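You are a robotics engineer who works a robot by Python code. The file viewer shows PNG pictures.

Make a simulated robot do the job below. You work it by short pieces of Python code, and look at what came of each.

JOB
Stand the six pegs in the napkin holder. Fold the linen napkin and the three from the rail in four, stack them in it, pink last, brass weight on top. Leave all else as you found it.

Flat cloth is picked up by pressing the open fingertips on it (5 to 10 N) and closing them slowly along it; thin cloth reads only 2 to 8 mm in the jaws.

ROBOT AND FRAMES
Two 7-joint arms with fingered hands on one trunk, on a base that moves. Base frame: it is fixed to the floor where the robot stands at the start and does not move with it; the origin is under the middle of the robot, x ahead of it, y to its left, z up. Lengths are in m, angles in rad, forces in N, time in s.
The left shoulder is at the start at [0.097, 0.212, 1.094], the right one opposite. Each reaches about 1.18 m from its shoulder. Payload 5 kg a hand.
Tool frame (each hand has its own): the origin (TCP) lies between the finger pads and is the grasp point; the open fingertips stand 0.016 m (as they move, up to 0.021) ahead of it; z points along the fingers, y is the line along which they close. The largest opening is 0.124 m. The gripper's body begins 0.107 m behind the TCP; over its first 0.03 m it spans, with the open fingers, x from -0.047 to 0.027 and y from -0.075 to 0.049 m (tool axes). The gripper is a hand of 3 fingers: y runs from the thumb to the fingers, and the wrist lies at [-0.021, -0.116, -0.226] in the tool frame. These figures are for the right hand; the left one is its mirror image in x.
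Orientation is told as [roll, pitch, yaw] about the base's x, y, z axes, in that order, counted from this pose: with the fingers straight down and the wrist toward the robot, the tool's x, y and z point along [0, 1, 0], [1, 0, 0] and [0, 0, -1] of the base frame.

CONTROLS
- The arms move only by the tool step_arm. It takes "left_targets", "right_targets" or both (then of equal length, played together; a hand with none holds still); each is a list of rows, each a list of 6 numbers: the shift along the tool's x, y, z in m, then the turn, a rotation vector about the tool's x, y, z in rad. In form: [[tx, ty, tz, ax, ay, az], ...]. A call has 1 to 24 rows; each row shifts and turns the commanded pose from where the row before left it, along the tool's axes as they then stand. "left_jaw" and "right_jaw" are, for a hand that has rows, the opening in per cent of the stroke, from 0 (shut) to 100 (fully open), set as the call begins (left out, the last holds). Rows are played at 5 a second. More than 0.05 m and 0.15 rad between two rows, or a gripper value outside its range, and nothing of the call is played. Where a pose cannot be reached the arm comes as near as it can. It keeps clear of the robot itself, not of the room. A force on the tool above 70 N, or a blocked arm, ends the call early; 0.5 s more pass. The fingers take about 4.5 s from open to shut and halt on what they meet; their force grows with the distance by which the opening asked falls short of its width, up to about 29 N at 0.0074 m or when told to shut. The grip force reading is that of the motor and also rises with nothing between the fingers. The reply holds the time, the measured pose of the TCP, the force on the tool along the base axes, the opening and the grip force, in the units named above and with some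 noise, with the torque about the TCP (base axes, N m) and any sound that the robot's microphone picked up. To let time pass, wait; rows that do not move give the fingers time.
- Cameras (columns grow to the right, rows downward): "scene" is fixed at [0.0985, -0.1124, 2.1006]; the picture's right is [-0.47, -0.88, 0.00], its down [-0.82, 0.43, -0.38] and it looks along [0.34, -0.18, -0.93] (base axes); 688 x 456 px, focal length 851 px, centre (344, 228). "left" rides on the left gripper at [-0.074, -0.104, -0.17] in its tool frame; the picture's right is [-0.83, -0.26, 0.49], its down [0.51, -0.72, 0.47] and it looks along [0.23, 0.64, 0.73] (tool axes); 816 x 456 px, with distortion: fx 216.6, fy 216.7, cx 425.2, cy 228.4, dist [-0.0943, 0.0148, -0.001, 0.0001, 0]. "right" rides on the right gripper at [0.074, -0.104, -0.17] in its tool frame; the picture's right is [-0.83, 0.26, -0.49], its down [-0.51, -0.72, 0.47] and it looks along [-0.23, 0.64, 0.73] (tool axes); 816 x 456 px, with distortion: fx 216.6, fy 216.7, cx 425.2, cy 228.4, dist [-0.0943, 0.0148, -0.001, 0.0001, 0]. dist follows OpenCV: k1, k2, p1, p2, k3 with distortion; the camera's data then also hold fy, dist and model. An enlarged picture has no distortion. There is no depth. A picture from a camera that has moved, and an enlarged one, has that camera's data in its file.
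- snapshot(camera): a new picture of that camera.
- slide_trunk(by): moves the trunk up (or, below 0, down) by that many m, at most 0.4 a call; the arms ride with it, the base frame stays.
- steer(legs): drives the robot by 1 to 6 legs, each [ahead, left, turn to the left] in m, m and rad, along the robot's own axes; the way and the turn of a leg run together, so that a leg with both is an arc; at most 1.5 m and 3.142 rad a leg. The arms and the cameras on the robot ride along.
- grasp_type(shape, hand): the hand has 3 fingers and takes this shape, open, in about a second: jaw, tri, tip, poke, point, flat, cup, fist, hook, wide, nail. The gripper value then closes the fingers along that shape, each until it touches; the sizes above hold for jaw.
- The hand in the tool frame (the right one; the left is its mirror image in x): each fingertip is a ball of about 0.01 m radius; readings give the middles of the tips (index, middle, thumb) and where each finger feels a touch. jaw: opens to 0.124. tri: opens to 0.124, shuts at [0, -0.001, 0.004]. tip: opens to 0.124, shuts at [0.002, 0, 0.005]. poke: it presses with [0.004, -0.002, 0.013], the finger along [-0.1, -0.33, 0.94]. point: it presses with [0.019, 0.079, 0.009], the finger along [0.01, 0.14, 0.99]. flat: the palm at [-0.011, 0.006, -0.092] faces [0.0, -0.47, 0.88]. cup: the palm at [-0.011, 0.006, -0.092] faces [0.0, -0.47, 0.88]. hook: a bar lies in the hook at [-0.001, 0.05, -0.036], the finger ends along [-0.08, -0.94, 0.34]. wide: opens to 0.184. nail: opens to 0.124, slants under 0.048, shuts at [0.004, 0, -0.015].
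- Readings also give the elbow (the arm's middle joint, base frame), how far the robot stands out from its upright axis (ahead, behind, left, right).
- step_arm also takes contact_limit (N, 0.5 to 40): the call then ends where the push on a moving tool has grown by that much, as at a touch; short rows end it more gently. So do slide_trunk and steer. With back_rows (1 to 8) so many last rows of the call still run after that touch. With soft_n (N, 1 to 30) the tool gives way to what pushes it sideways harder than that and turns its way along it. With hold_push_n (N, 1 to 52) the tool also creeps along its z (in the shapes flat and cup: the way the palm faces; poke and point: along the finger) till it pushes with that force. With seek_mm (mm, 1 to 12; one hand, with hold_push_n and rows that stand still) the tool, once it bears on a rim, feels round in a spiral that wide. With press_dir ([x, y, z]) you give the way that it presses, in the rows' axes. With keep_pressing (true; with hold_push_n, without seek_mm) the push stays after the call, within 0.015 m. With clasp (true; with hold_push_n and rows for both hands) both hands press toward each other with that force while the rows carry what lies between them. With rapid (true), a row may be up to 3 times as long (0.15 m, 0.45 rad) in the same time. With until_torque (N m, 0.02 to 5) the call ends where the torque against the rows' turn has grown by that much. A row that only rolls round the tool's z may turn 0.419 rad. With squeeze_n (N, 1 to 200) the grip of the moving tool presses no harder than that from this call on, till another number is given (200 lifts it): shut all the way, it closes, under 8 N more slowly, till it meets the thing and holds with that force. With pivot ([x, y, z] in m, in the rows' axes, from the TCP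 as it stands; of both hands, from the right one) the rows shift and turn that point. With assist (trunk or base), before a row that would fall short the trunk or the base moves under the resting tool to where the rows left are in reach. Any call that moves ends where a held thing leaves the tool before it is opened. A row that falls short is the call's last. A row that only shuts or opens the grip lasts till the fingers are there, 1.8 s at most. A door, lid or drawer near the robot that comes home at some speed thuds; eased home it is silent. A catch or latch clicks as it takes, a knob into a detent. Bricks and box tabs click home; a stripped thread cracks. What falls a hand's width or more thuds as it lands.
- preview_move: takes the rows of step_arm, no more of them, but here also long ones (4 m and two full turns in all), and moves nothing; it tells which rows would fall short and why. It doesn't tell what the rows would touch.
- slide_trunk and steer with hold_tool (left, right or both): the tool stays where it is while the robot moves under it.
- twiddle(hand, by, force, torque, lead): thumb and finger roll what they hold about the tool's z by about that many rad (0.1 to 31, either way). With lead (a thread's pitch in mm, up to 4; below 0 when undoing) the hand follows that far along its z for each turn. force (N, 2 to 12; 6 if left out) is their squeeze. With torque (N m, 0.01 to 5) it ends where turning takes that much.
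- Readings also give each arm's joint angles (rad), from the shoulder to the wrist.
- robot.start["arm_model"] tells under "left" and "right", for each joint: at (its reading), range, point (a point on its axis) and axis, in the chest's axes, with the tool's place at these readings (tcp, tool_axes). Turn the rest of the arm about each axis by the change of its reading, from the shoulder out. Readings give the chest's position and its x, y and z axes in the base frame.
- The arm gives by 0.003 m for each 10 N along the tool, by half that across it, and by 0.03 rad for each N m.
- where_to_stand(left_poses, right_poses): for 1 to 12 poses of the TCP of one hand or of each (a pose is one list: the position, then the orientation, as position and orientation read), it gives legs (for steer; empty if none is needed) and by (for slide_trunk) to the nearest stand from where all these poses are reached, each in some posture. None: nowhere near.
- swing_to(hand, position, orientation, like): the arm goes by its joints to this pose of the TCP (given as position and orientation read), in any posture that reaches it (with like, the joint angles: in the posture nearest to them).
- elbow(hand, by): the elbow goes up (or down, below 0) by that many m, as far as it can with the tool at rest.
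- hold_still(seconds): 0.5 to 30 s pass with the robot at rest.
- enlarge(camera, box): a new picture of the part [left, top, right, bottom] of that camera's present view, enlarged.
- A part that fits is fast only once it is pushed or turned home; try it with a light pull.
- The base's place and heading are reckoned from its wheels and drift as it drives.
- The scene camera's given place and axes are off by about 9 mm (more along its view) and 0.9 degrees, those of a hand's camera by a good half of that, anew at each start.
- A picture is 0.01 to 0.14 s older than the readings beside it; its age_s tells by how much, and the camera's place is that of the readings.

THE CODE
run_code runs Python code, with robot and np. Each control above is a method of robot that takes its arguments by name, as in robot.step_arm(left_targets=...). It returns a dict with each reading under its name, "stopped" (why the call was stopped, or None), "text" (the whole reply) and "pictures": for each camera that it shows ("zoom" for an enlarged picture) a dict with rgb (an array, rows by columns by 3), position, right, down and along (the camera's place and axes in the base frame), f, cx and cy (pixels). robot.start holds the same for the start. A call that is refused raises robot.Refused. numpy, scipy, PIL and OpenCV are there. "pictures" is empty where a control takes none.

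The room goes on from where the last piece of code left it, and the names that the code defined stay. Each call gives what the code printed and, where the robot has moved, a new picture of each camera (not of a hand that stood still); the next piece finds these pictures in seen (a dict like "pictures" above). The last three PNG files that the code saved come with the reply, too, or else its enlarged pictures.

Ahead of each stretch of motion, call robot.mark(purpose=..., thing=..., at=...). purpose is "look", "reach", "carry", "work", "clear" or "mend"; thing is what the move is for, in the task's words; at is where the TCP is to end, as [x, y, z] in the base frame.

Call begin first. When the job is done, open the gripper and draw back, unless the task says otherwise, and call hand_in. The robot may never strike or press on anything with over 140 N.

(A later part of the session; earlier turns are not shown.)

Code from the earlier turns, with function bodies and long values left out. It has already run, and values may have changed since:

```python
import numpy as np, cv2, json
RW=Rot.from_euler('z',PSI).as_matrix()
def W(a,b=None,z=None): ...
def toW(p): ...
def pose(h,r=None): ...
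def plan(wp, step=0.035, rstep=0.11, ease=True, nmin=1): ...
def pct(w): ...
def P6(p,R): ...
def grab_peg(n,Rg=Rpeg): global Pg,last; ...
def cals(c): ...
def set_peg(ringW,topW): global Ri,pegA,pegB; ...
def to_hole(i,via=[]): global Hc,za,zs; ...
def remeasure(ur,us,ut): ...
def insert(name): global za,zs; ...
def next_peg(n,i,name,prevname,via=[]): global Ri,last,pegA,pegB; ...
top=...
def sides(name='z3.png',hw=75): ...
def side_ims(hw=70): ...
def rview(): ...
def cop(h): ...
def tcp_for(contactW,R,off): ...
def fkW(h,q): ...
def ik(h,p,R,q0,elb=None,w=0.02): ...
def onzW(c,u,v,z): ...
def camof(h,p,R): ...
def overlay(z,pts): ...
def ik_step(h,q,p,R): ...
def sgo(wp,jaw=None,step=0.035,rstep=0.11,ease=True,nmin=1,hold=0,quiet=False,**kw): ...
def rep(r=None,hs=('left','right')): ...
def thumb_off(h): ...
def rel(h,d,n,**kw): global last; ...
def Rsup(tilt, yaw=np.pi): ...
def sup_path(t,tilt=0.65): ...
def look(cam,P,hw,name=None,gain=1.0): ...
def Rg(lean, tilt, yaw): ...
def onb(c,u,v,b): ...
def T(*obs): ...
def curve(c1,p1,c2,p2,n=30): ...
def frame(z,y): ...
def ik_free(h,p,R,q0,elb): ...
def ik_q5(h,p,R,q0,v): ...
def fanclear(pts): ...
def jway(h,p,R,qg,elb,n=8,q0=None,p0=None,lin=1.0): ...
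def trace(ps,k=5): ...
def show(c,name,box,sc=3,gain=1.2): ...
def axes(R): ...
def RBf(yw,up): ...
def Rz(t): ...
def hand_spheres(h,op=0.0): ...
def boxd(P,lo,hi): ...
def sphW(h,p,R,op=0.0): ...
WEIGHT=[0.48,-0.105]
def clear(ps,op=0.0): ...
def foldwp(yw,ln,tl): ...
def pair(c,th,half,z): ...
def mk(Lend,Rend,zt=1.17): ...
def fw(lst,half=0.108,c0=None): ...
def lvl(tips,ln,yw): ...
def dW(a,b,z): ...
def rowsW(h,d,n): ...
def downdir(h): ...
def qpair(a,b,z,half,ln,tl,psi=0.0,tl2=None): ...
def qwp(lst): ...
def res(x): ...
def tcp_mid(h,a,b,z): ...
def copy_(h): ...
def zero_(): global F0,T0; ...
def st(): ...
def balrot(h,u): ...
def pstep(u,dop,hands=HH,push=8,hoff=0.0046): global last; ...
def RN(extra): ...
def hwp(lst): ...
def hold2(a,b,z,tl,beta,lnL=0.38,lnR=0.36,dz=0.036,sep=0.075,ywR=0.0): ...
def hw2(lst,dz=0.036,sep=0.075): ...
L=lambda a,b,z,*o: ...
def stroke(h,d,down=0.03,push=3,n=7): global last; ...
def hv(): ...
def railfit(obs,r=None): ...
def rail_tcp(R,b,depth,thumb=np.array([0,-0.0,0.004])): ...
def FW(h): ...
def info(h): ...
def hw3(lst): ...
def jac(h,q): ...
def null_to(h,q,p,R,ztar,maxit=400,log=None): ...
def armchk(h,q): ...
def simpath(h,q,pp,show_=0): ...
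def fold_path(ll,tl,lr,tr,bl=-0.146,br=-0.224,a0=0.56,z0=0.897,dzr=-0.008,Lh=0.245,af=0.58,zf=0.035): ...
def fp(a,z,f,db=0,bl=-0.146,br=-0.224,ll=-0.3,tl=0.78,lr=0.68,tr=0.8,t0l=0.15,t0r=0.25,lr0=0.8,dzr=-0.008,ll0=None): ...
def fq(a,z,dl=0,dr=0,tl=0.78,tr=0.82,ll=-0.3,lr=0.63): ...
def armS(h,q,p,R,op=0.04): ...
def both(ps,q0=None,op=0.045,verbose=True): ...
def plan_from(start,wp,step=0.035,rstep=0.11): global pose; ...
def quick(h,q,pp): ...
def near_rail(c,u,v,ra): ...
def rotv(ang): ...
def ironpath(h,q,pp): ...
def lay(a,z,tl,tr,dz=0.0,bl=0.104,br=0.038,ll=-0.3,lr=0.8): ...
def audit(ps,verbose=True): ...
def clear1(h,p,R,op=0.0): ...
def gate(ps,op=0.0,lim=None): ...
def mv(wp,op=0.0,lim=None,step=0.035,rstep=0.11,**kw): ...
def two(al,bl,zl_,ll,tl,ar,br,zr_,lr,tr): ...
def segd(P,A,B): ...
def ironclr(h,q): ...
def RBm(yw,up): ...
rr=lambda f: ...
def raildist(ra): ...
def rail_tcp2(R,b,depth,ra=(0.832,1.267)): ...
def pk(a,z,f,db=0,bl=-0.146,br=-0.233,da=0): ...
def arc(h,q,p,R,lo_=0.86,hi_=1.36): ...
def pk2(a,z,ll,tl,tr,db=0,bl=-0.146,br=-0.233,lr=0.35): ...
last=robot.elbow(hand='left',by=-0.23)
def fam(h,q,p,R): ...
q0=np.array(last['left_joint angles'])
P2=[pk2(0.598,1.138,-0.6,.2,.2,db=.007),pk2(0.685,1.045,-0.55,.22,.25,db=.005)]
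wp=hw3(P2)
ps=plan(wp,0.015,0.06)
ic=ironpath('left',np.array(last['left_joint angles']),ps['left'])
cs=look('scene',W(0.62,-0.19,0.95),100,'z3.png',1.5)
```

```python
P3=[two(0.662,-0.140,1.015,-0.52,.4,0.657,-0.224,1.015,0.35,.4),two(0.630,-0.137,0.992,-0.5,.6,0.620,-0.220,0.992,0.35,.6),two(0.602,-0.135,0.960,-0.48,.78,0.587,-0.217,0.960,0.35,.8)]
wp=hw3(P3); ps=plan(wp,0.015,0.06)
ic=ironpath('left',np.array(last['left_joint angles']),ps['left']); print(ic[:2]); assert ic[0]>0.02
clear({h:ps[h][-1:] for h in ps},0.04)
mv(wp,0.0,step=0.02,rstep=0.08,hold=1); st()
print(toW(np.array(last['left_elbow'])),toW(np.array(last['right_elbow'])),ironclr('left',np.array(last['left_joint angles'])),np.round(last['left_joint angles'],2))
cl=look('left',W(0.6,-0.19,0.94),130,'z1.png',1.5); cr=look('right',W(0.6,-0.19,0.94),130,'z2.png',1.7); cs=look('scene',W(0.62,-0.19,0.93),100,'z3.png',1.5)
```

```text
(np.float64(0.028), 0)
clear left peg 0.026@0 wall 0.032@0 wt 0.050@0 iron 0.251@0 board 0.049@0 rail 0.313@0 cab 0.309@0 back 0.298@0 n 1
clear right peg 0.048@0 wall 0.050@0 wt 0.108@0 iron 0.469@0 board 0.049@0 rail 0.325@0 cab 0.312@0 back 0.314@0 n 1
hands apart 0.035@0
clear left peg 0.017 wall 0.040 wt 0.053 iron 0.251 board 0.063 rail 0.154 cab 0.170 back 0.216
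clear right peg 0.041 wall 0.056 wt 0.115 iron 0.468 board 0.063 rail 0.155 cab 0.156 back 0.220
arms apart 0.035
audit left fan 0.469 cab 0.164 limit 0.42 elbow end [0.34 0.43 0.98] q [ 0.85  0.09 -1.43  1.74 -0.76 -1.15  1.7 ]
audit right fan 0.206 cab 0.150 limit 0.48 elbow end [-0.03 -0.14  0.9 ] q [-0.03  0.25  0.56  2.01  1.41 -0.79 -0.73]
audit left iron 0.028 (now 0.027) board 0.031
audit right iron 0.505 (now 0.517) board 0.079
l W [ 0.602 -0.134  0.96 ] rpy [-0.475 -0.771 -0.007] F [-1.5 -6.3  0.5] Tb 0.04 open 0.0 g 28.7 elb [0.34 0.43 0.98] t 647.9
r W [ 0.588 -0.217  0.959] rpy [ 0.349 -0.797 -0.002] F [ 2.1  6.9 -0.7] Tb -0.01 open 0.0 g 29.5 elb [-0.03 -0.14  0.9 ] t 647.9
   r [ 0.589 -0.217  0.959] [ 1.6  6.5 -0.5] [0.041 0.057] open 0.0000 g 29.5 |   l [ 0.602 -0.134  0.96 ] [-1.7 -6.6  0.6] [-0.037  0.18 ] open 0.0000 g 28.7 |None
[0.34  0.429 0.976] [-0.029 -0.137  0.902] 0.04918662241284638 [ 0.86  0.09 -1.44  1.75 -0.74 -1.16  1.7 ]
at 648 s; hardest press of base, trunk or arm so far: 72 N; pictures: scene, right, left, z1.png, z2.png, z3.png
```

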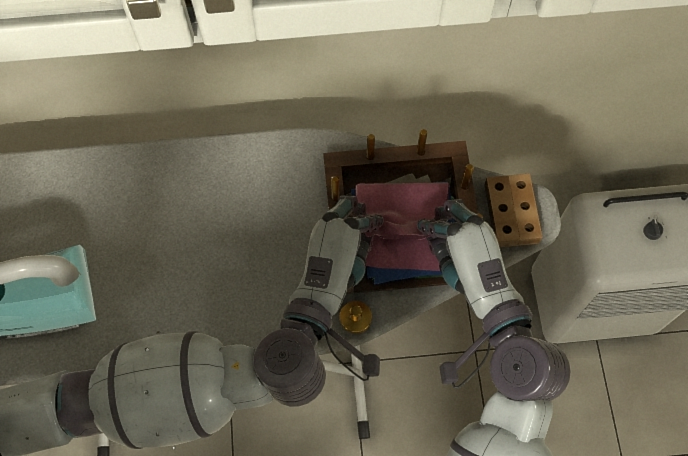

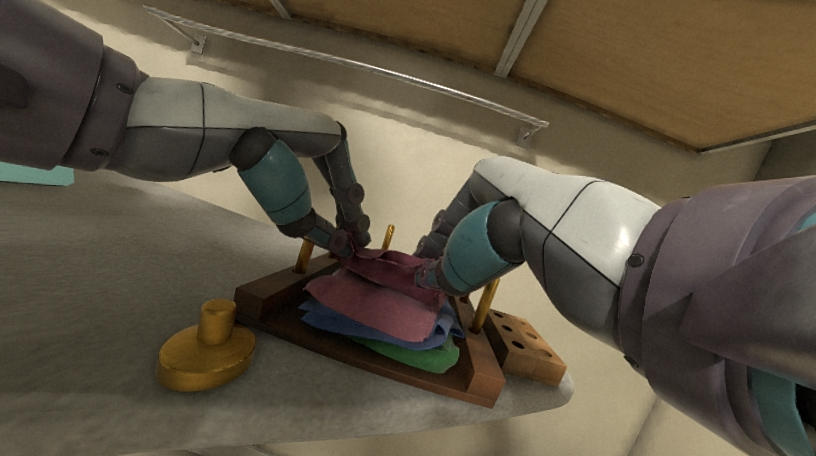

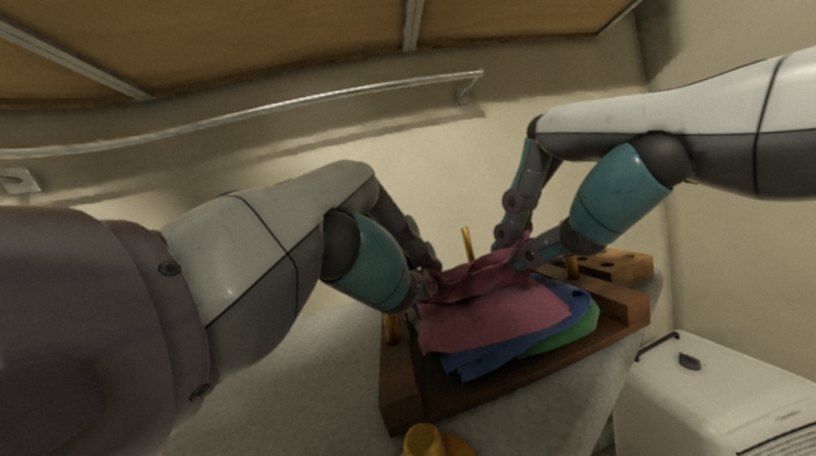

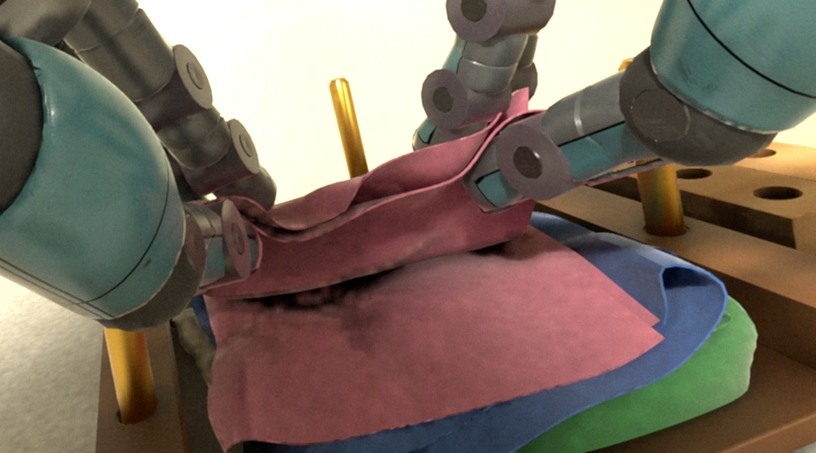

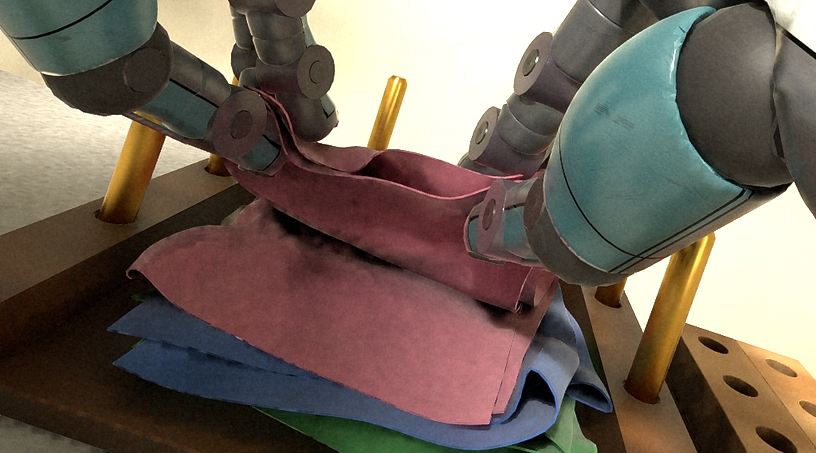

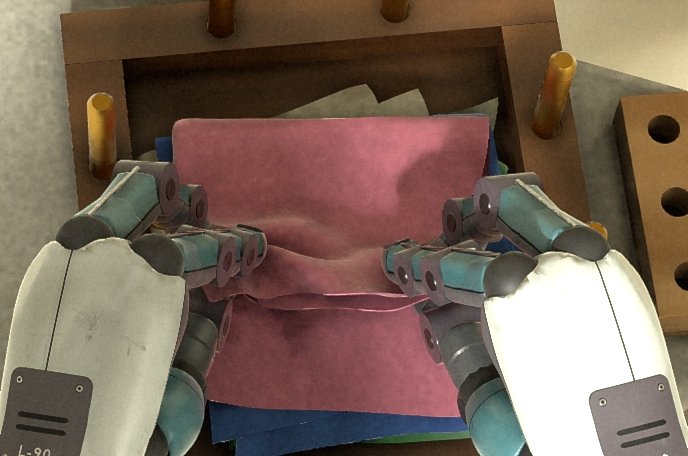

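```python
for u,v in [(177,122),(330,119),(487,117),(210,401),(458,416)]:
    print((u,v),[onzW(cs,u,v,z).round(3) for z in (0.92,0.935)])
print('bottom right',T((cl,662,340),(cr,490,424)))
print('bottom left',T((cl,222,448),(cr,128,274)))
print('top right corner',T((cl,527,90),(cs,430,293)))
c=top('scene',(0.625,-0.19),(0.13,0.13),z=0.93,res=0.00035,name='z1.png',gain=1.7)
```

```text
(177, 122) [array([ 0.681, -0.124,  0.92 ]), array([ 0.674, -0.123,  0.935])]
(330, 119) [array([ 0.677, -0.191,  0.92 ]), array([ 0.67 , -0.19 ,  0.935])]
(487, 117) [array([ 0.673, -0.261,  0.92 ]), array([ 0.666, -0.258,  0.935])]
(210, 401) [array([ 0.549, -0.127,  0.92 ]), array([ 0.544, -0.126,  0.935])]
(458, 416) [array([ 0.534, -0.231,  0.92 ]), array([ 0.529, -0.229,  0.935])]
bottom right (array([ 0.532, -0.229,  0.915]), [0.0006, 0.0006])
bottom left (array([ 0.556, -0.115,  0.907]), [0.0009, 0.0009])
top right corner (array([ 0.565, -0.221,  0.979]), [0.0051, 0.0051])
at 648 s; hardest press of base, trunk or arm so far: 72 N; pictures: z1.png
```

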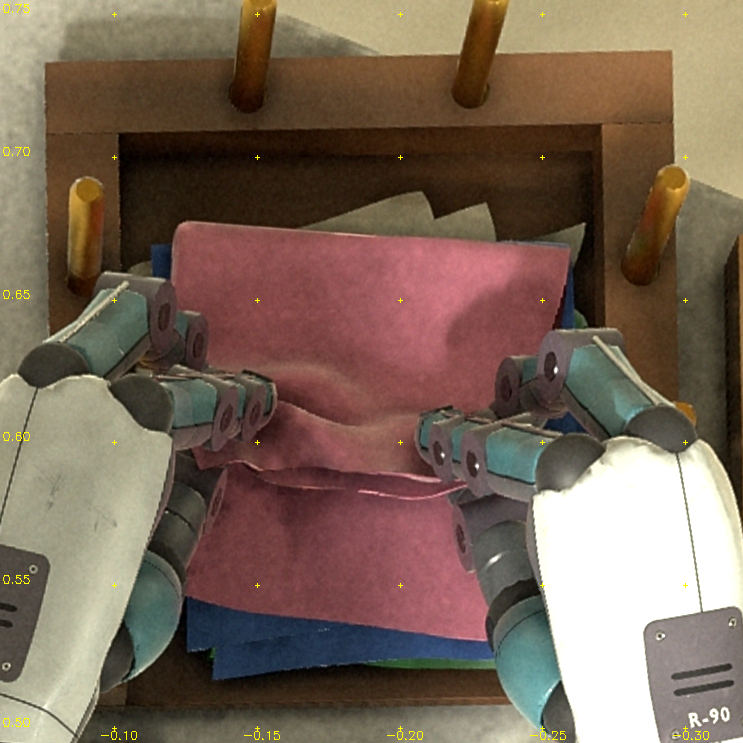

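```python
robot.mark(purpose='clear',thing='pink napkin',at=list(W(0.54,-0.19,1.0)))
P4=[two(0.598,-0.136,0.970,-0.48,.78,0.584,-0.217,0.970,0.35,.8)]
mv(hw3(P4),0.04,jaw={'left':pct(0.04),'right':pct(0.04)},nmin=8,hold=1); st()
cl=look('left',W(0.6,-0.19,0.94),130,'z1.png',1.5); cr=look('right',W(0.6,-0.19,0.94),130,'z2.png',1.7); cs=look('scene',W(0.62,-0.19,0.93),100,'z3.png',1.5)
```

```text
clear left peg 0.029 wall 0.041 wt 0.055 iron 0.255 board 0.059 rail 0.309 cab 0.301 back 0.302
clear right peg 0.052 wall 0.058 wt 0.111 iron 0.470 board 0.059 rail 0.320 cab 0.303 back 0.317
arms apart 0.034
audit left fan 0.466 cab 0.319 limit 0.49 elbow end [0.34 0.43 0.98] q [ 0.87  0.09 -1.43  1.77 -0.75 -1.17  1.69]
audit right fan 0.234 cab 0.320 limit 0.48 elbow end [-0.03 -0.14  0.9 ] q [-0.03  0.25  0.57  2.04  1.4  -0.8  -0.7 ]
audit left iron 0.052 (now 0.049) board 0.033
audit right iron 0.508 (now 0.504) board 0.089
l W [ 0.599 -0.133  0.969] rpy [-0.47  -0.787 -0.003] F [ 0.3  0.3 -0.5] Tb -0.11 open 0.0405 g 0.1 elb [0.34 0.43 0.98] t 651.2
r W [ 0.583 -0.218  0.972] rpy [ 0.347 -0.8    0.   ] F [-0.2  0.4 -0.3] Tb -0.05 open 0.0403 g 0.0 elb [-0.03 -0.14  0.9 ] t 651.2
   r [ 0.583 -0.218  0.972] [-0.7  0.  -0.1] [-0.66  -0.542] open 0.0403 g 0.0 |   l [ 0.599 -0.133  0.969] [ 0.2  0.1 -0.4] [-0.208 -0.061] open 0.0405 g 0.1 |None
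at 651 s; hardest press of base, trunk or arm so far: 72 N; pictures: scene, right, left, z1.png, z2.png, z3.png
```

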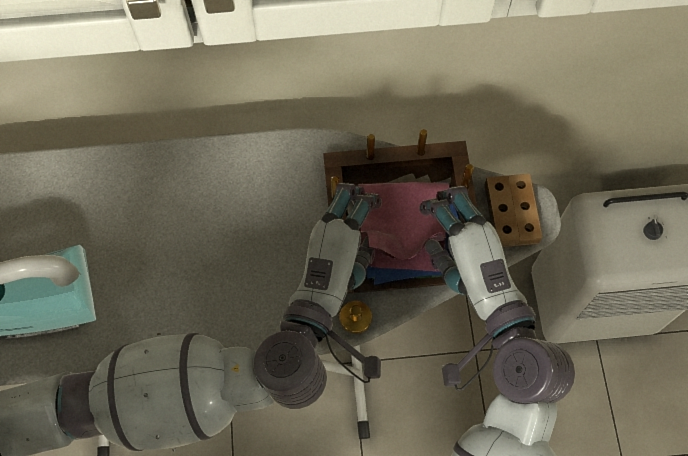

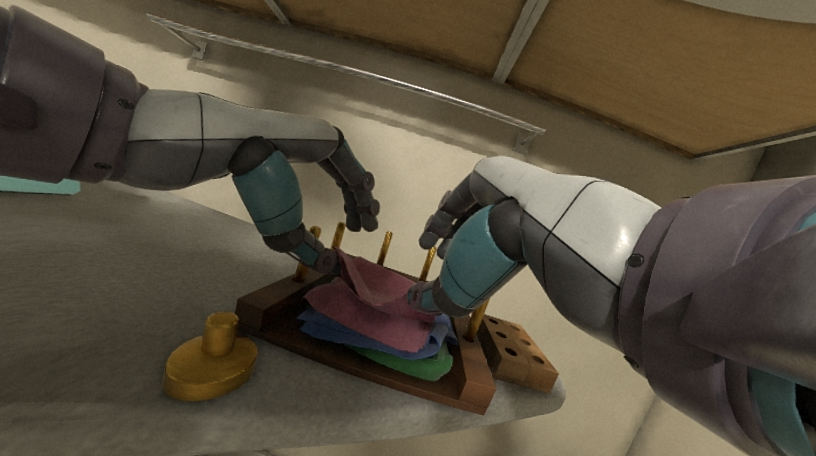

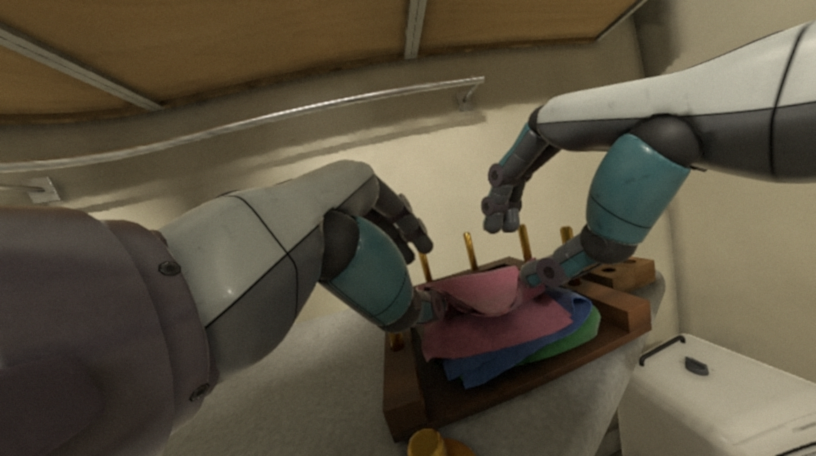

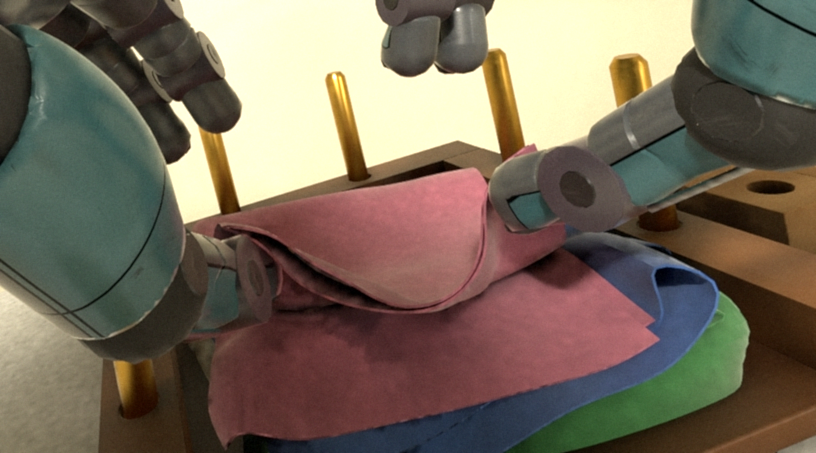

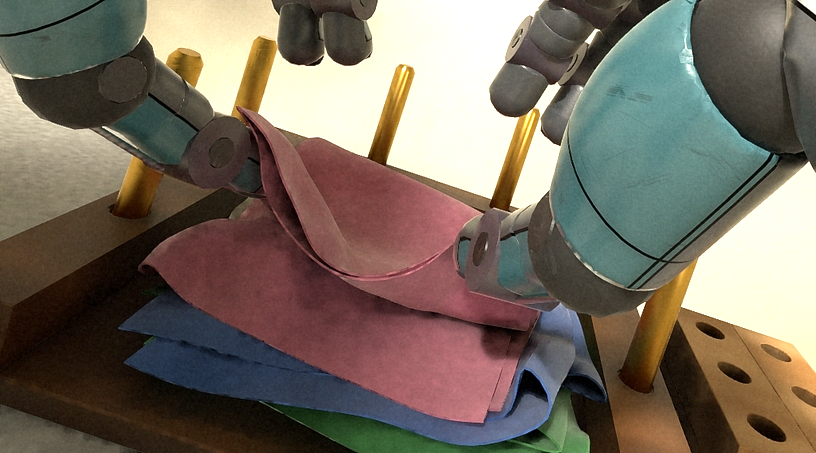

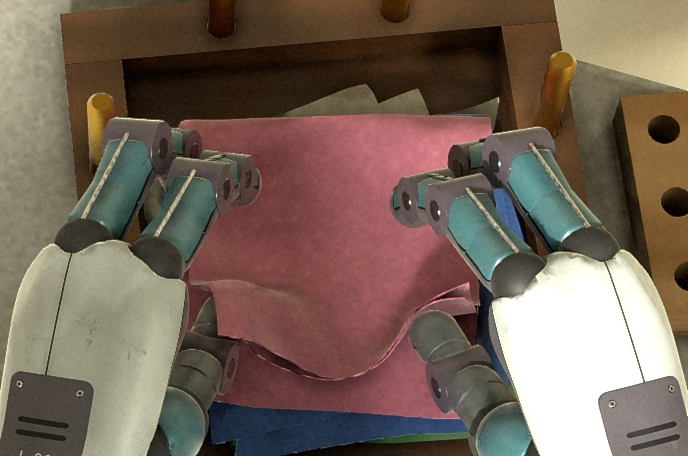

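```python
P5=[two(0.565,-0.132,0.974,-0.48,.76,0.552,-0.219,0.974,0.35,.78),two(0.535,-0.122,0.988,-0.48,.66,0.522,-0.222,0.988,0.35,.66),two(0.515,-0.10,1.015,-0.48,.55,0.505,-0.222,1.015,0.33,.55)]
wp=hw3(P5); ps=plan(wp,0.015,0.06)
ic=ironpath('left',np.array(last['left_joint angles']),ps['left']); print(ic[:2]); assert ic[0]>0.03
mv(wp,0.04,step=0.014,rstep=0.06,hold=1); st()
print(toW(np.array(last['left_elbow'])),toW(np.array(last['right_elbow'])),ironclr('left',np.array(last['left_joint angles'])),np.round(last['left_joint angles'],2))
cl=look('left',W(0.6,-0.19,0.93),100,'z1.png',1.5); cr=look('right',W(0.6,-0.19,0.93),100,'z2.png',1.7); c=top('scene',(0.625,-0.19),(0.13,0.13),z=0.92,res=0.00035,name='z3.png',gain=1.7)
```

```text
(np.float64(0.056), 0)
clear left peg 0.022 wall 0.039 wt 0.043 iron 0.255 board 0.059 rail 0.313 cab 0.265 back 0.307
clear right peg 0.049 wall 0.059 wt 0.104 iron 0.471 board 0.061 rail 0.323 cab 0.266 back 0.324
arms apart 0.037
audit left fan 0.456 cab 0.283 limit 0.45 elbow end [0.32 0.44 0.96] q [ 0.81  0.11 -1.37  2.06 -0.5  -1.4   1.49]
audit right fan 0.209 cab 0.282 limit 0.25 elbow end [-0.08 -0.2   0.94] q [-0.15  0.36  0.67  2.26  1.2  -1.   -0.25]
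audit left iron 0.056 (now 0.052) board 0.035
audit right iron 0.512 (now 0.509) board 0.096
l W [ 0.515 -0.1    1.015] rpy [-0.484 -0.55   0.   ] F [ 0.3  0.3 -0.2] Tb -0.06 open 0.0405 g 0.1 elb [0.32 0.44 0.96] t 653.5
r W [ 0.505 -0.222  1.014] rpy [ 0.33  -0.555 -0.   ] F [-0.1 -0.  -0.3] Tb -0.05 open 0.0403 g 0.0 elb [-0.08 -0.2   0.94] t 653.5
   r [ 0.505 -0.222  1.014] [-0.6 -0.4 -0.1] [-0.661 -0.847] open 0.0403 g 0.0 |   l [ 0.515 -0.1    1.015] [ 0.2  0.1 -0.1] [-0.384 -0.272] open 0.0405 g 0.1 |None
[0.321 0.439 0.962] [-0.084 -0.197  0.938] 0.08715803410003974 [ 0.81  0.11 -1.37  2.06 -0.49 -1.4   1.49]
at 654 s; hardest press of base, trunk or arm so far: 72 N; pictures: scene, right, left, z1.png, z2.png, z3.png
```

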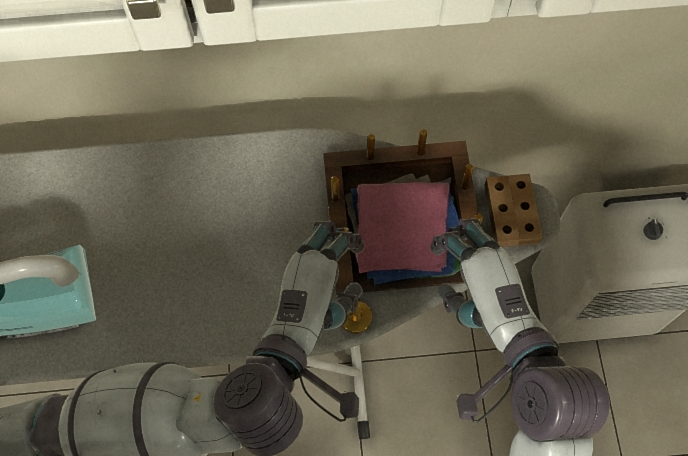

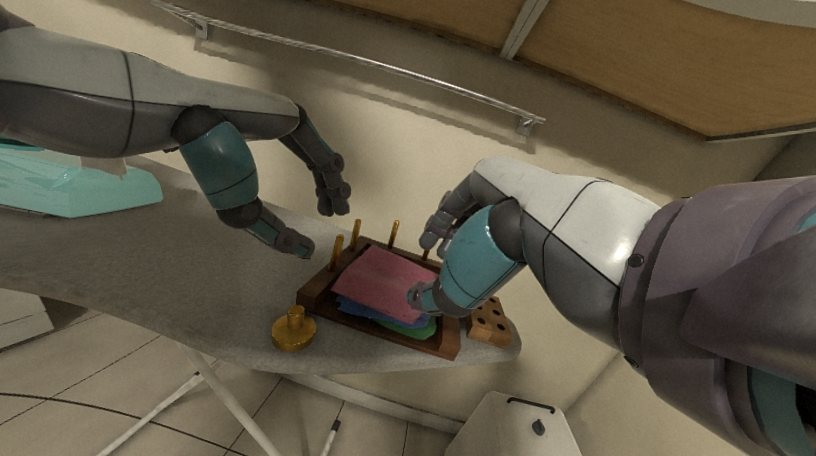

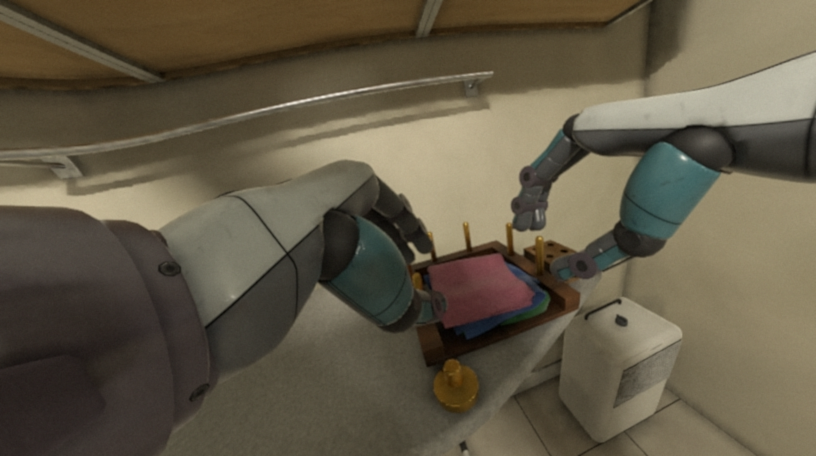

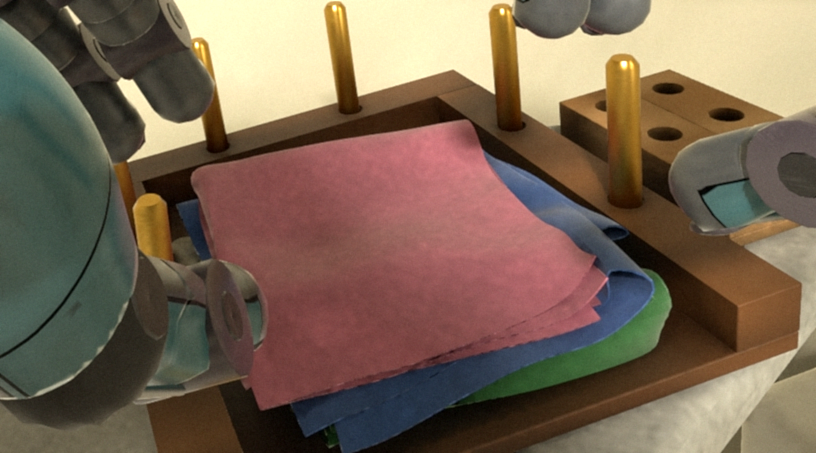

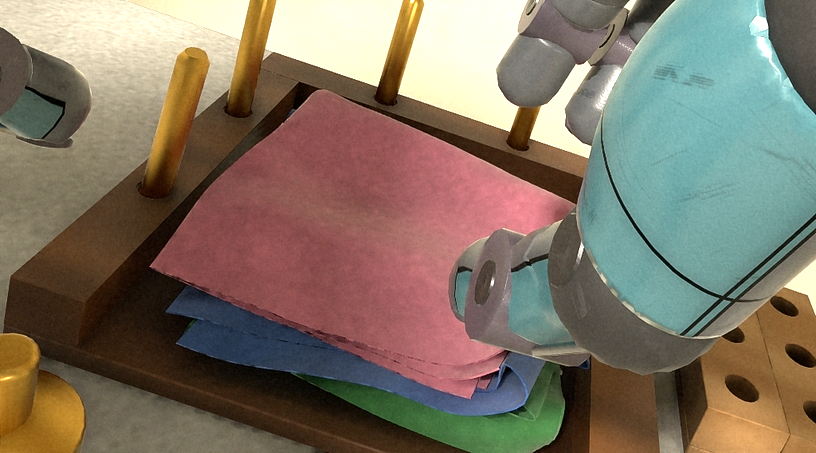

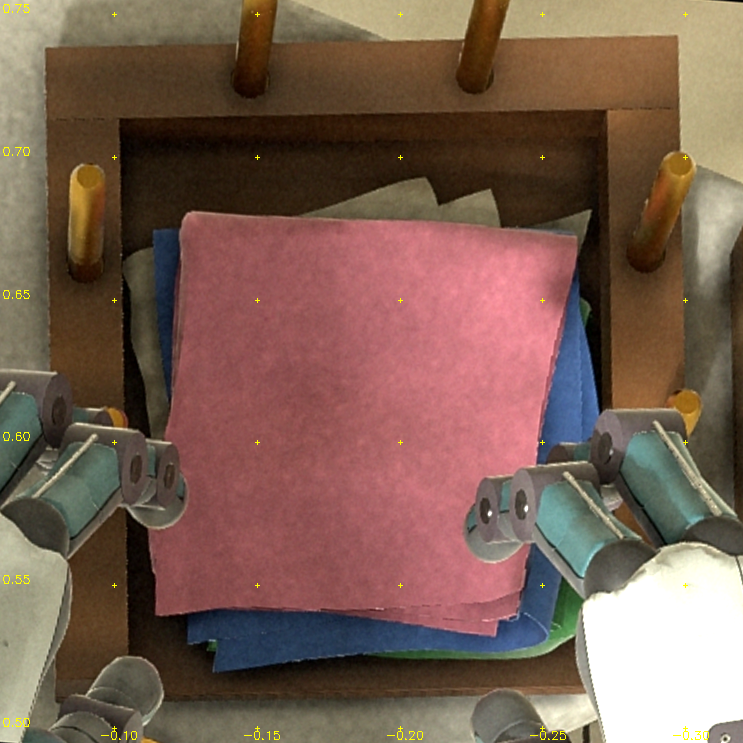

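```python
cl=look('left',W(0.48,-0.105,0.893),50,'z1.png',1.5); cr=look('right',W(0.48,-0.105,0.893),50,'z2.png',1.7); cs=look('scene',W(0.48,-0.105,0.893),45,'z3.png',1.5)
print(WEIGHT)
```

```text
[0.48, -0.105]
at 654 s; hardest press of base, trunk or arm so far: 72 N; pictures: z1.png, z2.png, z3.png
```

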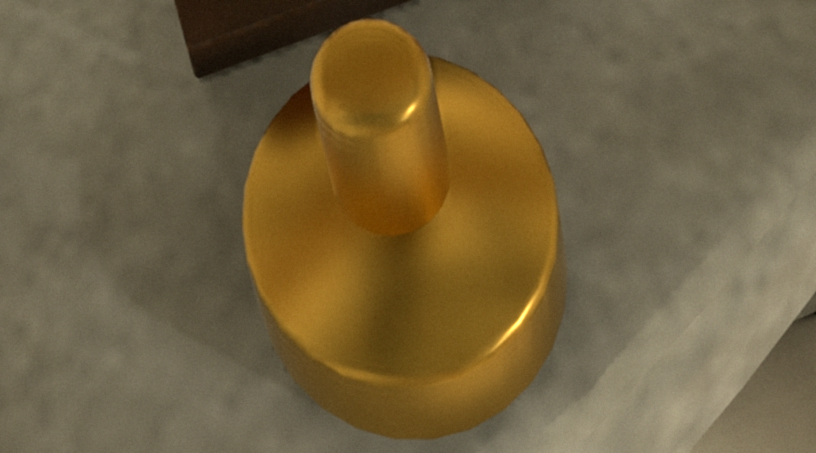

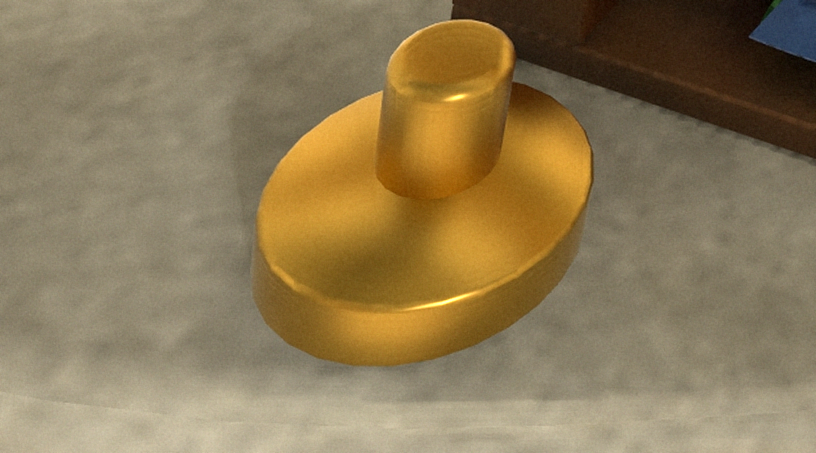

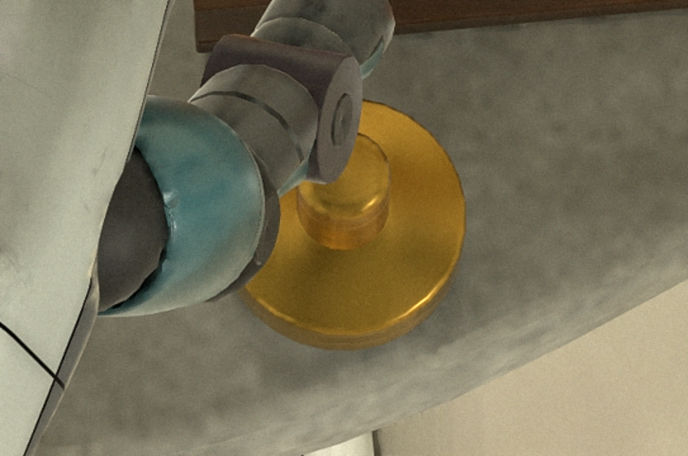

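```python
print('knob top',T((cl,371,72),(cr,452,57),(cs,343,172)), T((cl,371,72),(cr,452,57)))
print('disc top ctr',T((cl,400,212),(cr,428,192),(cs,350,216)))
from scipy.optimize import least_squares
def circfit(obs,x0):
    def f(x):
        o=[]
        for c,pts in obs:
            for u,v in pts:
                P=onzW(c,u,v,x[2]); o.append(np.hypot(P[0]-x[0],P[1]-x[1])-x[3])
        return np.array(o)*1000
    r=least_squares(f,x0,x_scale=0.01); return r.x.round(4),np.abs(r.fun).max().round(2)
print('disc top',circfit([(cl,[(244,215),(270,125),(480,75),(545,165),(556,235),(520,322),(410,380),(320,367),(262,295)]),(cr,[(258,225),(290,150),(350,103),(560,97),(592,165),(555,245),(460,298),(370,311),(285,285)]),(cs,[(464,215),(435,135),(375,101),(425,300),(345,335),(280,318)])],[0.48,-0.105,0.89,0.023]))
print('knob top',circfit([(cl,[(311,80),(335,33),(375,19),(415,38),(432,75),(410,115),(365,133),(325,117)]),(cr,[(386,72),(410,35),(460,19),(505,32),(515,55),(495,88),(445,101),(400,92)]),(cs,[(389,175),(375,142),(375,207),(340,218),(303,198)])],[0.48,-0.105,0.91,0.009]))
print('disc bottom',circfit([(cl,[(300,388),(350,425),(410,438),(480,422),(540,370)]),(cr,[(258,315),(300,352),(370,365),(460,350),(545,298)]),(cs,[(290,337),(340,350),(400,335)])],[0.48,-0.105,0.876,0.023]))
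print('pink ctr/corners',)
c1=look('left',W(0.6,-0.19,0.93),100); c2=look('right',W(0.6,-0.19,0.93),100)
print(T((c1,262,408),(c2,151,267)),T((c1,193,175),(c2,318,91)))
```

```text
knob top (array([ 0.481, -0.105,  0.923]), [0.0017, 0.001, 0.0011]) (array([ 0.479, -0.105,  0.925]), [0.001, 0.001])
disc top ctr (array([ 0.48 , -0.105,  0.897]), [0.0017, 0.0012, 0.0019])
disc top (array([ 0.48 , -0.105,  0.898,  0.023]), np.float64(2.09))
knob top (array([ 0.481, -0.105,  0.923,  0.009]), np.float64(2.06))
disc bottom (array([ 0.48 , -0.104,  0.886,  0.023]), np.float64(1.76))
pink ctr/corners
(array([ 0.538, -0.115,  0.917]), [0.0006, 0.0006]) (array([ 0.667, -0.123,  0.933]), [0.0005, 0.0005])
at 654 s; hardest press of base, trunk or arm so far: 72 N; pictures: 1226_zoom.png, 1228_zoom.png
```

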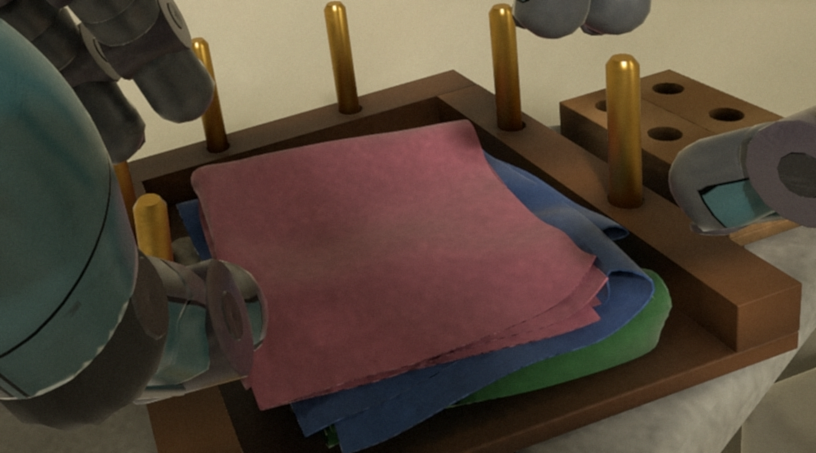

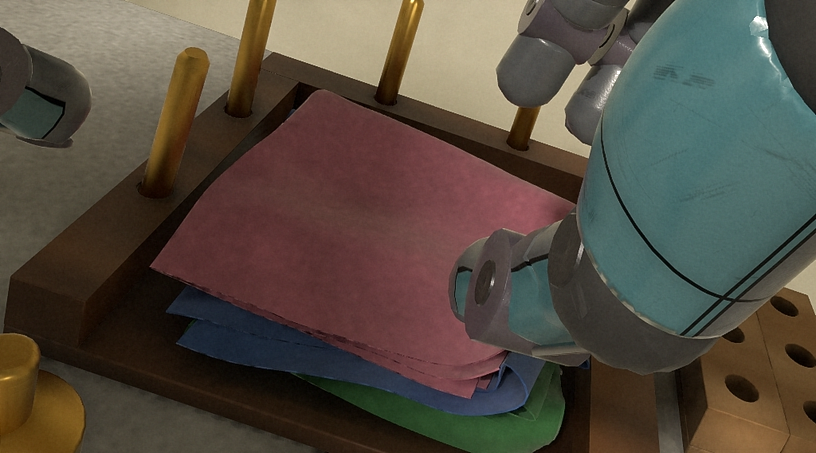

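```python
print('peg FL top',T((c1,150,201),(c2,193,54)),'peg back-left foot',T((c1,347,110),(c2,386,100)))
cl=look('left',W(0.50,-0.09,0.885),60,'z1.png',1.7); cr=look('right',W(0.50,-0.09,0.885),60,'z2.png',1.9)
s0={h:pose(h) for h in ('left','right')}
for yaw in (0,0.4,0.8,-0.4,-0.8):
  for tl in (0.0,0.15):
    print('--- yaw',yaw,'tilt',tl)
    R=Rg(0,tl,yaw)
    wp={'right':[(W(0.49,-0.15,0.99),R),(W(0.482,-0.105,0.96),R),(W(0.482,-0.105,0.91),R),(W(0.482,-0.105,0.99),R),(W(0.607,-0.188,0.99),R),(W(0.607,-0.188,0.95),R)]}
    ps=plan(wp,0.015,0.06); q=np.array(last['right_joint angles']); M=[]
    for p,R_ in ps['right']: q=ik_step('right',q,p,R_); M.append(armchk('right',q)+(-np.linalg.norm(fkW('right',q)[0]-p),))
    print(np.min(M,0).round(3),q.round(2)); clear(ps,0.04)
```

```text
peg FL top (array([ 0.58 , -0.096,  0.975]), [0.0005, 0.0005]) peg back-left foot (array([ 0.576, -0.17 ,  0.988]), [0.0026, 0.0026])
--- yaw 0 tilt 0.0
[ 0.19   0.129  0.154  0.04   1.005 -0.   ] [ 0.27  0.59  0.13  2.1   0.56 -1.5   0.2 ]
clear right peg 0.036@27 wall -0.000@17 wt 0.009@17 iron 0.324@17 board 0.024@17 rail 0.205@33 cab 0.161@33 back 0.273@33 n 37
--- yaw 0 tilt 0.15
[ 0.214  0.131  0.188 -0.004  1.002 -0.   ] [ 0.19  0.49  0.22  2.16  0.5  -1.36  0.11]
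clear right peg 0.038@25 wall 0.002@15 wt 0.008@15 iron 0.326@15 board 0.020@15 rail 0.225@31 cab 0.195@31 back 0.279@31 n 35
--- yaw 0.4 tilt 0.0
[ 0.133  0.143  0.146  0.115  1.004 -0.   ] [ 0.27  0.75  0.1   2.02  0.92 -1.37 -0.13]
clear right peg 0.031@29 wall -0.002@18 wt 0.009@18 iron 0.336@18 board 0.024@18 rail 0.205@34 cab 0.152@34 back 0.269@34 n 38
--- yaw 0.4 tilt 0.15
[ 0.157  0.142  0.177  0.066  1.001 -0.   ] [ 0.18  0.67  0.19  2.07  0.87 -1.25 -0.22]
clear right peg 0.033@28 wall -0.001@17 wt 0.004@17 iron 0.336@17 board 0.016@17 rail 0.225@33 cab 0.184@33 back 0.276@33 n 37
--- yaw 0.8 tilt 0.0
[ 0.098  0.146  0.134  0.217  1.    -0.   ] [ 0.34  0.85  0.01  1.9   1.24 -1.35 -0.53]
clear right peg 0.031@34 wall -0.002@22 wt 0.010@22 iron 0.323@22 board 0.024@22 rail 0.208@38 cab 0.139@38 back 0.273@38 n 42
--- yaw 0.8 tilt 0.15
[ 0.11   0.149  0.157  0.16   0.997 -0.   ] [ 0.23  0.81  0.11  1.96  1.2  -1.24 -0.6 ]
clear right peg 0.032@33 wall 0.003@21 wt 0.008@21 iron 0.323@21 board 0.022@21 rail 0.228@37 cab 0.163@37 back 0.281@37 n 41
--- yaw -0.4 tilt 0.0
[ 0.214  0.107  0.154  0.012  1.001 -0.   ] [ 0.31  0.42  0.13  2.15  0.19 -1.66  0.43]
clear right peg 0.045@29 wall -0.002@20 wt 0.009@20 iron 0.278@20 board 0.021@20 rail 0.208@36 cab 0.161@36 back 0.272@36 n 40
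--- yaw -0.4 tilt 0.15
[ 0.215  0.115  0.188 -0.034  0.998 -0.   ] [ 0.24  0.3   0.22  2.2   0.13 -1.5   0.35]
clear right peg 0.047@27 wall 0.002@18 wt 0.006@18 iron 0.285@18 board 0.019@18 rail 0.228@34 cab 0.195@34 back 0.279@34 n 38
--- yaw -0.8 tilt 0.0
[ 0.215  0.082  0.145 -0.015  0.996 -0.   ] [ 0.38  0.23  0.13  2.13 -0.19 -1.81  0.59]
clear right peg 0.049@44 wall 0.009@25 wt 0.007@25 iron 0.250@25 board 0.020@25 rail 0.213@41 cab 0.152@41 back 0.279@41 n 45
--- yaw -0.8 tilt 0.15
[ 0.216  0.09   0.175 -0.017  0.993 -0.   ] [ 0.32  0.1   0.22  2.19 -0.24 -1.62  0.54]
clear right peg 0.049@42 wall 0.011@23 wt 0.008@23 iron 0.255@23 board 0.022@23 rail 0.233@39 cab 0.182@39 back 0.286@39 n 43
at 654 s; hardest press of base, trunk or arm so far: 72 N; pictures: z1.png, z2.png
```

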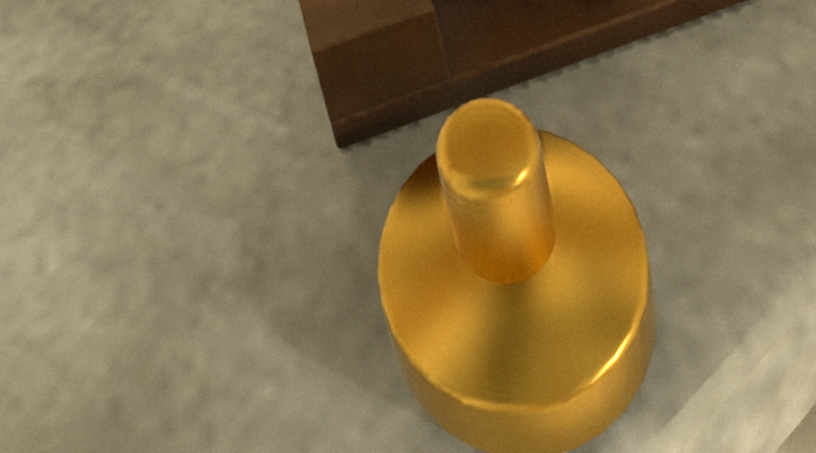

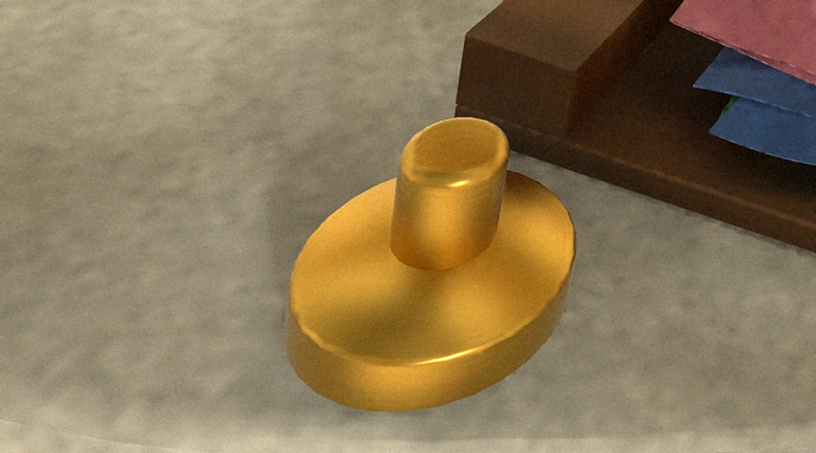

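```python
print('holder top outer corner',T((cl,314,52),(cr,467,36)),'inner',T((cl,436,10),(cr,577,70)),'bottom',T((cl,337,147),(cr,455,118)))
print('knob',T((cl,489,146),(cr,455,150)))
for z in (0.912,0.917,0.923): print(z,onzW(cl,489,146,z).round(4),onzW(cr,455,150,z).round(4),onzW(cs,343,172,z).round(4))
for z in (0.9035,): print(onzW(cl,314,52,z),onzW(cr,467,36,z))
print(onzW(cs,197,52,0.876),onzW(cl,337,147,0.876),onzW(cr,455,118,0.876))
```

```text
holder top outer corner (array([ 0.517, -0.08 ,  0.913]), [0.0011, 0.0011]) inner (array([ 0.517, -0.105,  0.914]), [0.0013, 0.0013]) bottom (array([ 0.515, -0.081,  0.891]), [0.0019, 0.0019])
knob (array([ 0.479, -0.105,  0.925]), [0.0011, 0.0011])
0.912 [ 0.487 -0.106  0.912] [ 0.492 -0.098  0.912] [ 0.486 -0.105  0.912]
0.917 [ 0.483 -0.105  0.917] [ 0.487 -0.101  0.917] [ 0.484 -0.105  0.917]
0.923 [ 0.479 -0.105  0.923] [ 0.482 -0.104  0.923] [ 0.482 -0.105  0.923]
[ 0.524 -0.08   0.903] [ 0.528 -0.074  0.903]
[ 0.523 -0.08   0.876] [ 0.525 -0.08   0.876] [ 0.531 -0.072  0.876]
at 654 s; hardest press of base, trunk or arm so far: 72 N; pictures: none, as the robot has not moved
```

```python
KN=np.array([0.485,-0.1045])
for yaw in (-0.4,-0.7,-1.0):
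  for tl in (0.0,0.12):
    print('--- yaw',yaw,'tilt',tl)
    R=Rg(0,tl,yaw)
    print('tool y in W',(RW.T@R[:,1]).round(2))
    wp={'left':[(W(0.49,-0.104,0.985),R),(W(*KN,0.96),R),(W(*KN,0.91),R),(W(*KN,0.975),R),(W(0.52,-0.17,0.985),R),(W(0.607,-0.188,0.985),R),(W(0.607,-0.188,0.95),R)]}
    ps=plan(wp,0.015,0.06); q=np.array(last['left_joint angles']); M=[]; wc=[]
    for i,(p,R_) in enumerate(ps['left']):
        q=ik_step('left',q,p,R_); M.append(armchk('left',q)+(ironclr('left',q),))
        if i%6==0 or i==len(ps['left'])-1: wc.append(round(min(ironclr('left',x) for x in fam('left',q,p,R_)),3))
    print(np.min(M,0).round(3),q.round(2),toW(fkW('left',q)[2])[3].round(2),wc); clear(ps,0.04)
```

```text
--- yaw -0.4 tilt 0.0
tool y in W [ 0.92 -0.39  0.  ]
[0.462 0.03  0.149 0.191 1.411 0.04 ] [ 1.07 -0.2  -1.21  1.46  0.24 -1.5   0.92] [0.4  0.29 1.06] [np.float64(0.011), np.float64(0.012), np.float64(0.019), np.float64(0.017), np.float64(0.025), np.float64(0.04), np.float64(0.042)]
clear left peg 0.038@18 wall -0.003@18 wt 0.007@18 iron 0.278@0 board 0.025@18 rail 0.208@33 cab 0.155@33 back 0.269@34 n 37
--- yaw -0.4 tilt 0.12
tool y in W [ 0.91 -0.39  0.11]
[0.45  0.03  0.173 0.206 1.412 0.041] [ 1.06 -0.19 -1.26  1.5   0.12 -1.48  0.95] [0.4  0.3  1.06] [np.float64(0.011), np.float64(0.013), np.float64(0.02), np.float64(0.018), np.float64(0.028), np.float64(0.039), np.float64(0.04)]
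clear left peg 0.043@16 wall 0.002@17 wt 0.006@17 iron 0.278@0 board 0.023@17 rail 0.223@32 cab 0.180@32 back 0.275@33 n 36
--- yaw -0.7 tilt 0.0
tool y in W [ 0.76 -0.64  0.  ]
[0.497 0.031 0.14  0.271 1.319 0.019] [ 1.17 -0.12 -1.28  1.47  0.48 -1.32  0.72] [0.44 0.33 1.09] [np.float64(0.01), np.float64(0.01), np.float64(0.012), np.float64(0.013), np.float64(0.015), np.float64(0.029), np.float64(0.036), np.float64(0.035)]
clear left peg 0.046@20 wall -0.001@20 wt 0.008@20 iron 0.275@3 board 0.022@20 rail 0.210@35 cab 0.145@35 back 0.272@36 n 39
--- yaw -0.7 tilt 0.12
tool y in W [ 0.76 -0.64  0.09]
[0.486 0.031 0.16  0.284 1.307 0.02 ] [ 1.16 -0.11 -1.33  1.52  0.35 -1.31  0.75] [0.43 0.33 1.09] [np.float64(0.01), np.float64(0.01), np.float64(0.013), np.float64(0.013), np.float64(0.016), np.float64(0.029), np.float64(0.033), np.float64(0.032)]
clear left peg 0.051@19 wall -0.000@19 wt 0.004@19 iron 0.276@2 board 0.018@19 rail 0.226@34 cab 0.166@34 back 0.277@35 n 38
--- yaw -1.0 tilt 0.0
tool y in W [ 0.54 -0.84  0.  ]
[0.527 0.032 0.131 0.328 1.122 0.01 ] [ 1.28 -0.07 -1.38  1.44  0.76 -1.12  0.47] [0.47 0.35 1.13] [np.float64(0.01), np.float64(0.01), np.float64(0.01), np.float64(0.012), np.float64(0.011), np.float64(0.016), np.float64(0.028), np.float64(0.031)]
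clear left peg 0.043@42 wall 0.009@24 wt 0.010@24 iron 0.256@24 board 0.026@24 rail 0.213@39 cab 0.136@39 back 0.278@40 n 43
--- yaw -1.0 tilt 0.12
tool y in W [ 0.54 -0.84  0.06]
[0.515 0.032 0.145 0.34  1.115 0.01 ] [ 1.28 -0.06 -1.42  1.5   0.62 -1.12  0.52] [0.47 0.36 1.13] [np.float64(0.01), np.float64(0.01), np.float64(0.01), np.float64(0.012), np.float64(0.011), np.float64(0.017), np.float64(0.028), np.float64(0.029)]
clear left peg 0.042@41 wall 0.009@23 wt 0.008@23 iron 0.259@23 board 0.021@23 rail 0.229@38 cab 0.151@38 back 0.284@39 n 42
at 654 s; hardest press of base, trunk or arm so far: 72 N; pictures: none, as the robot has not moved
```

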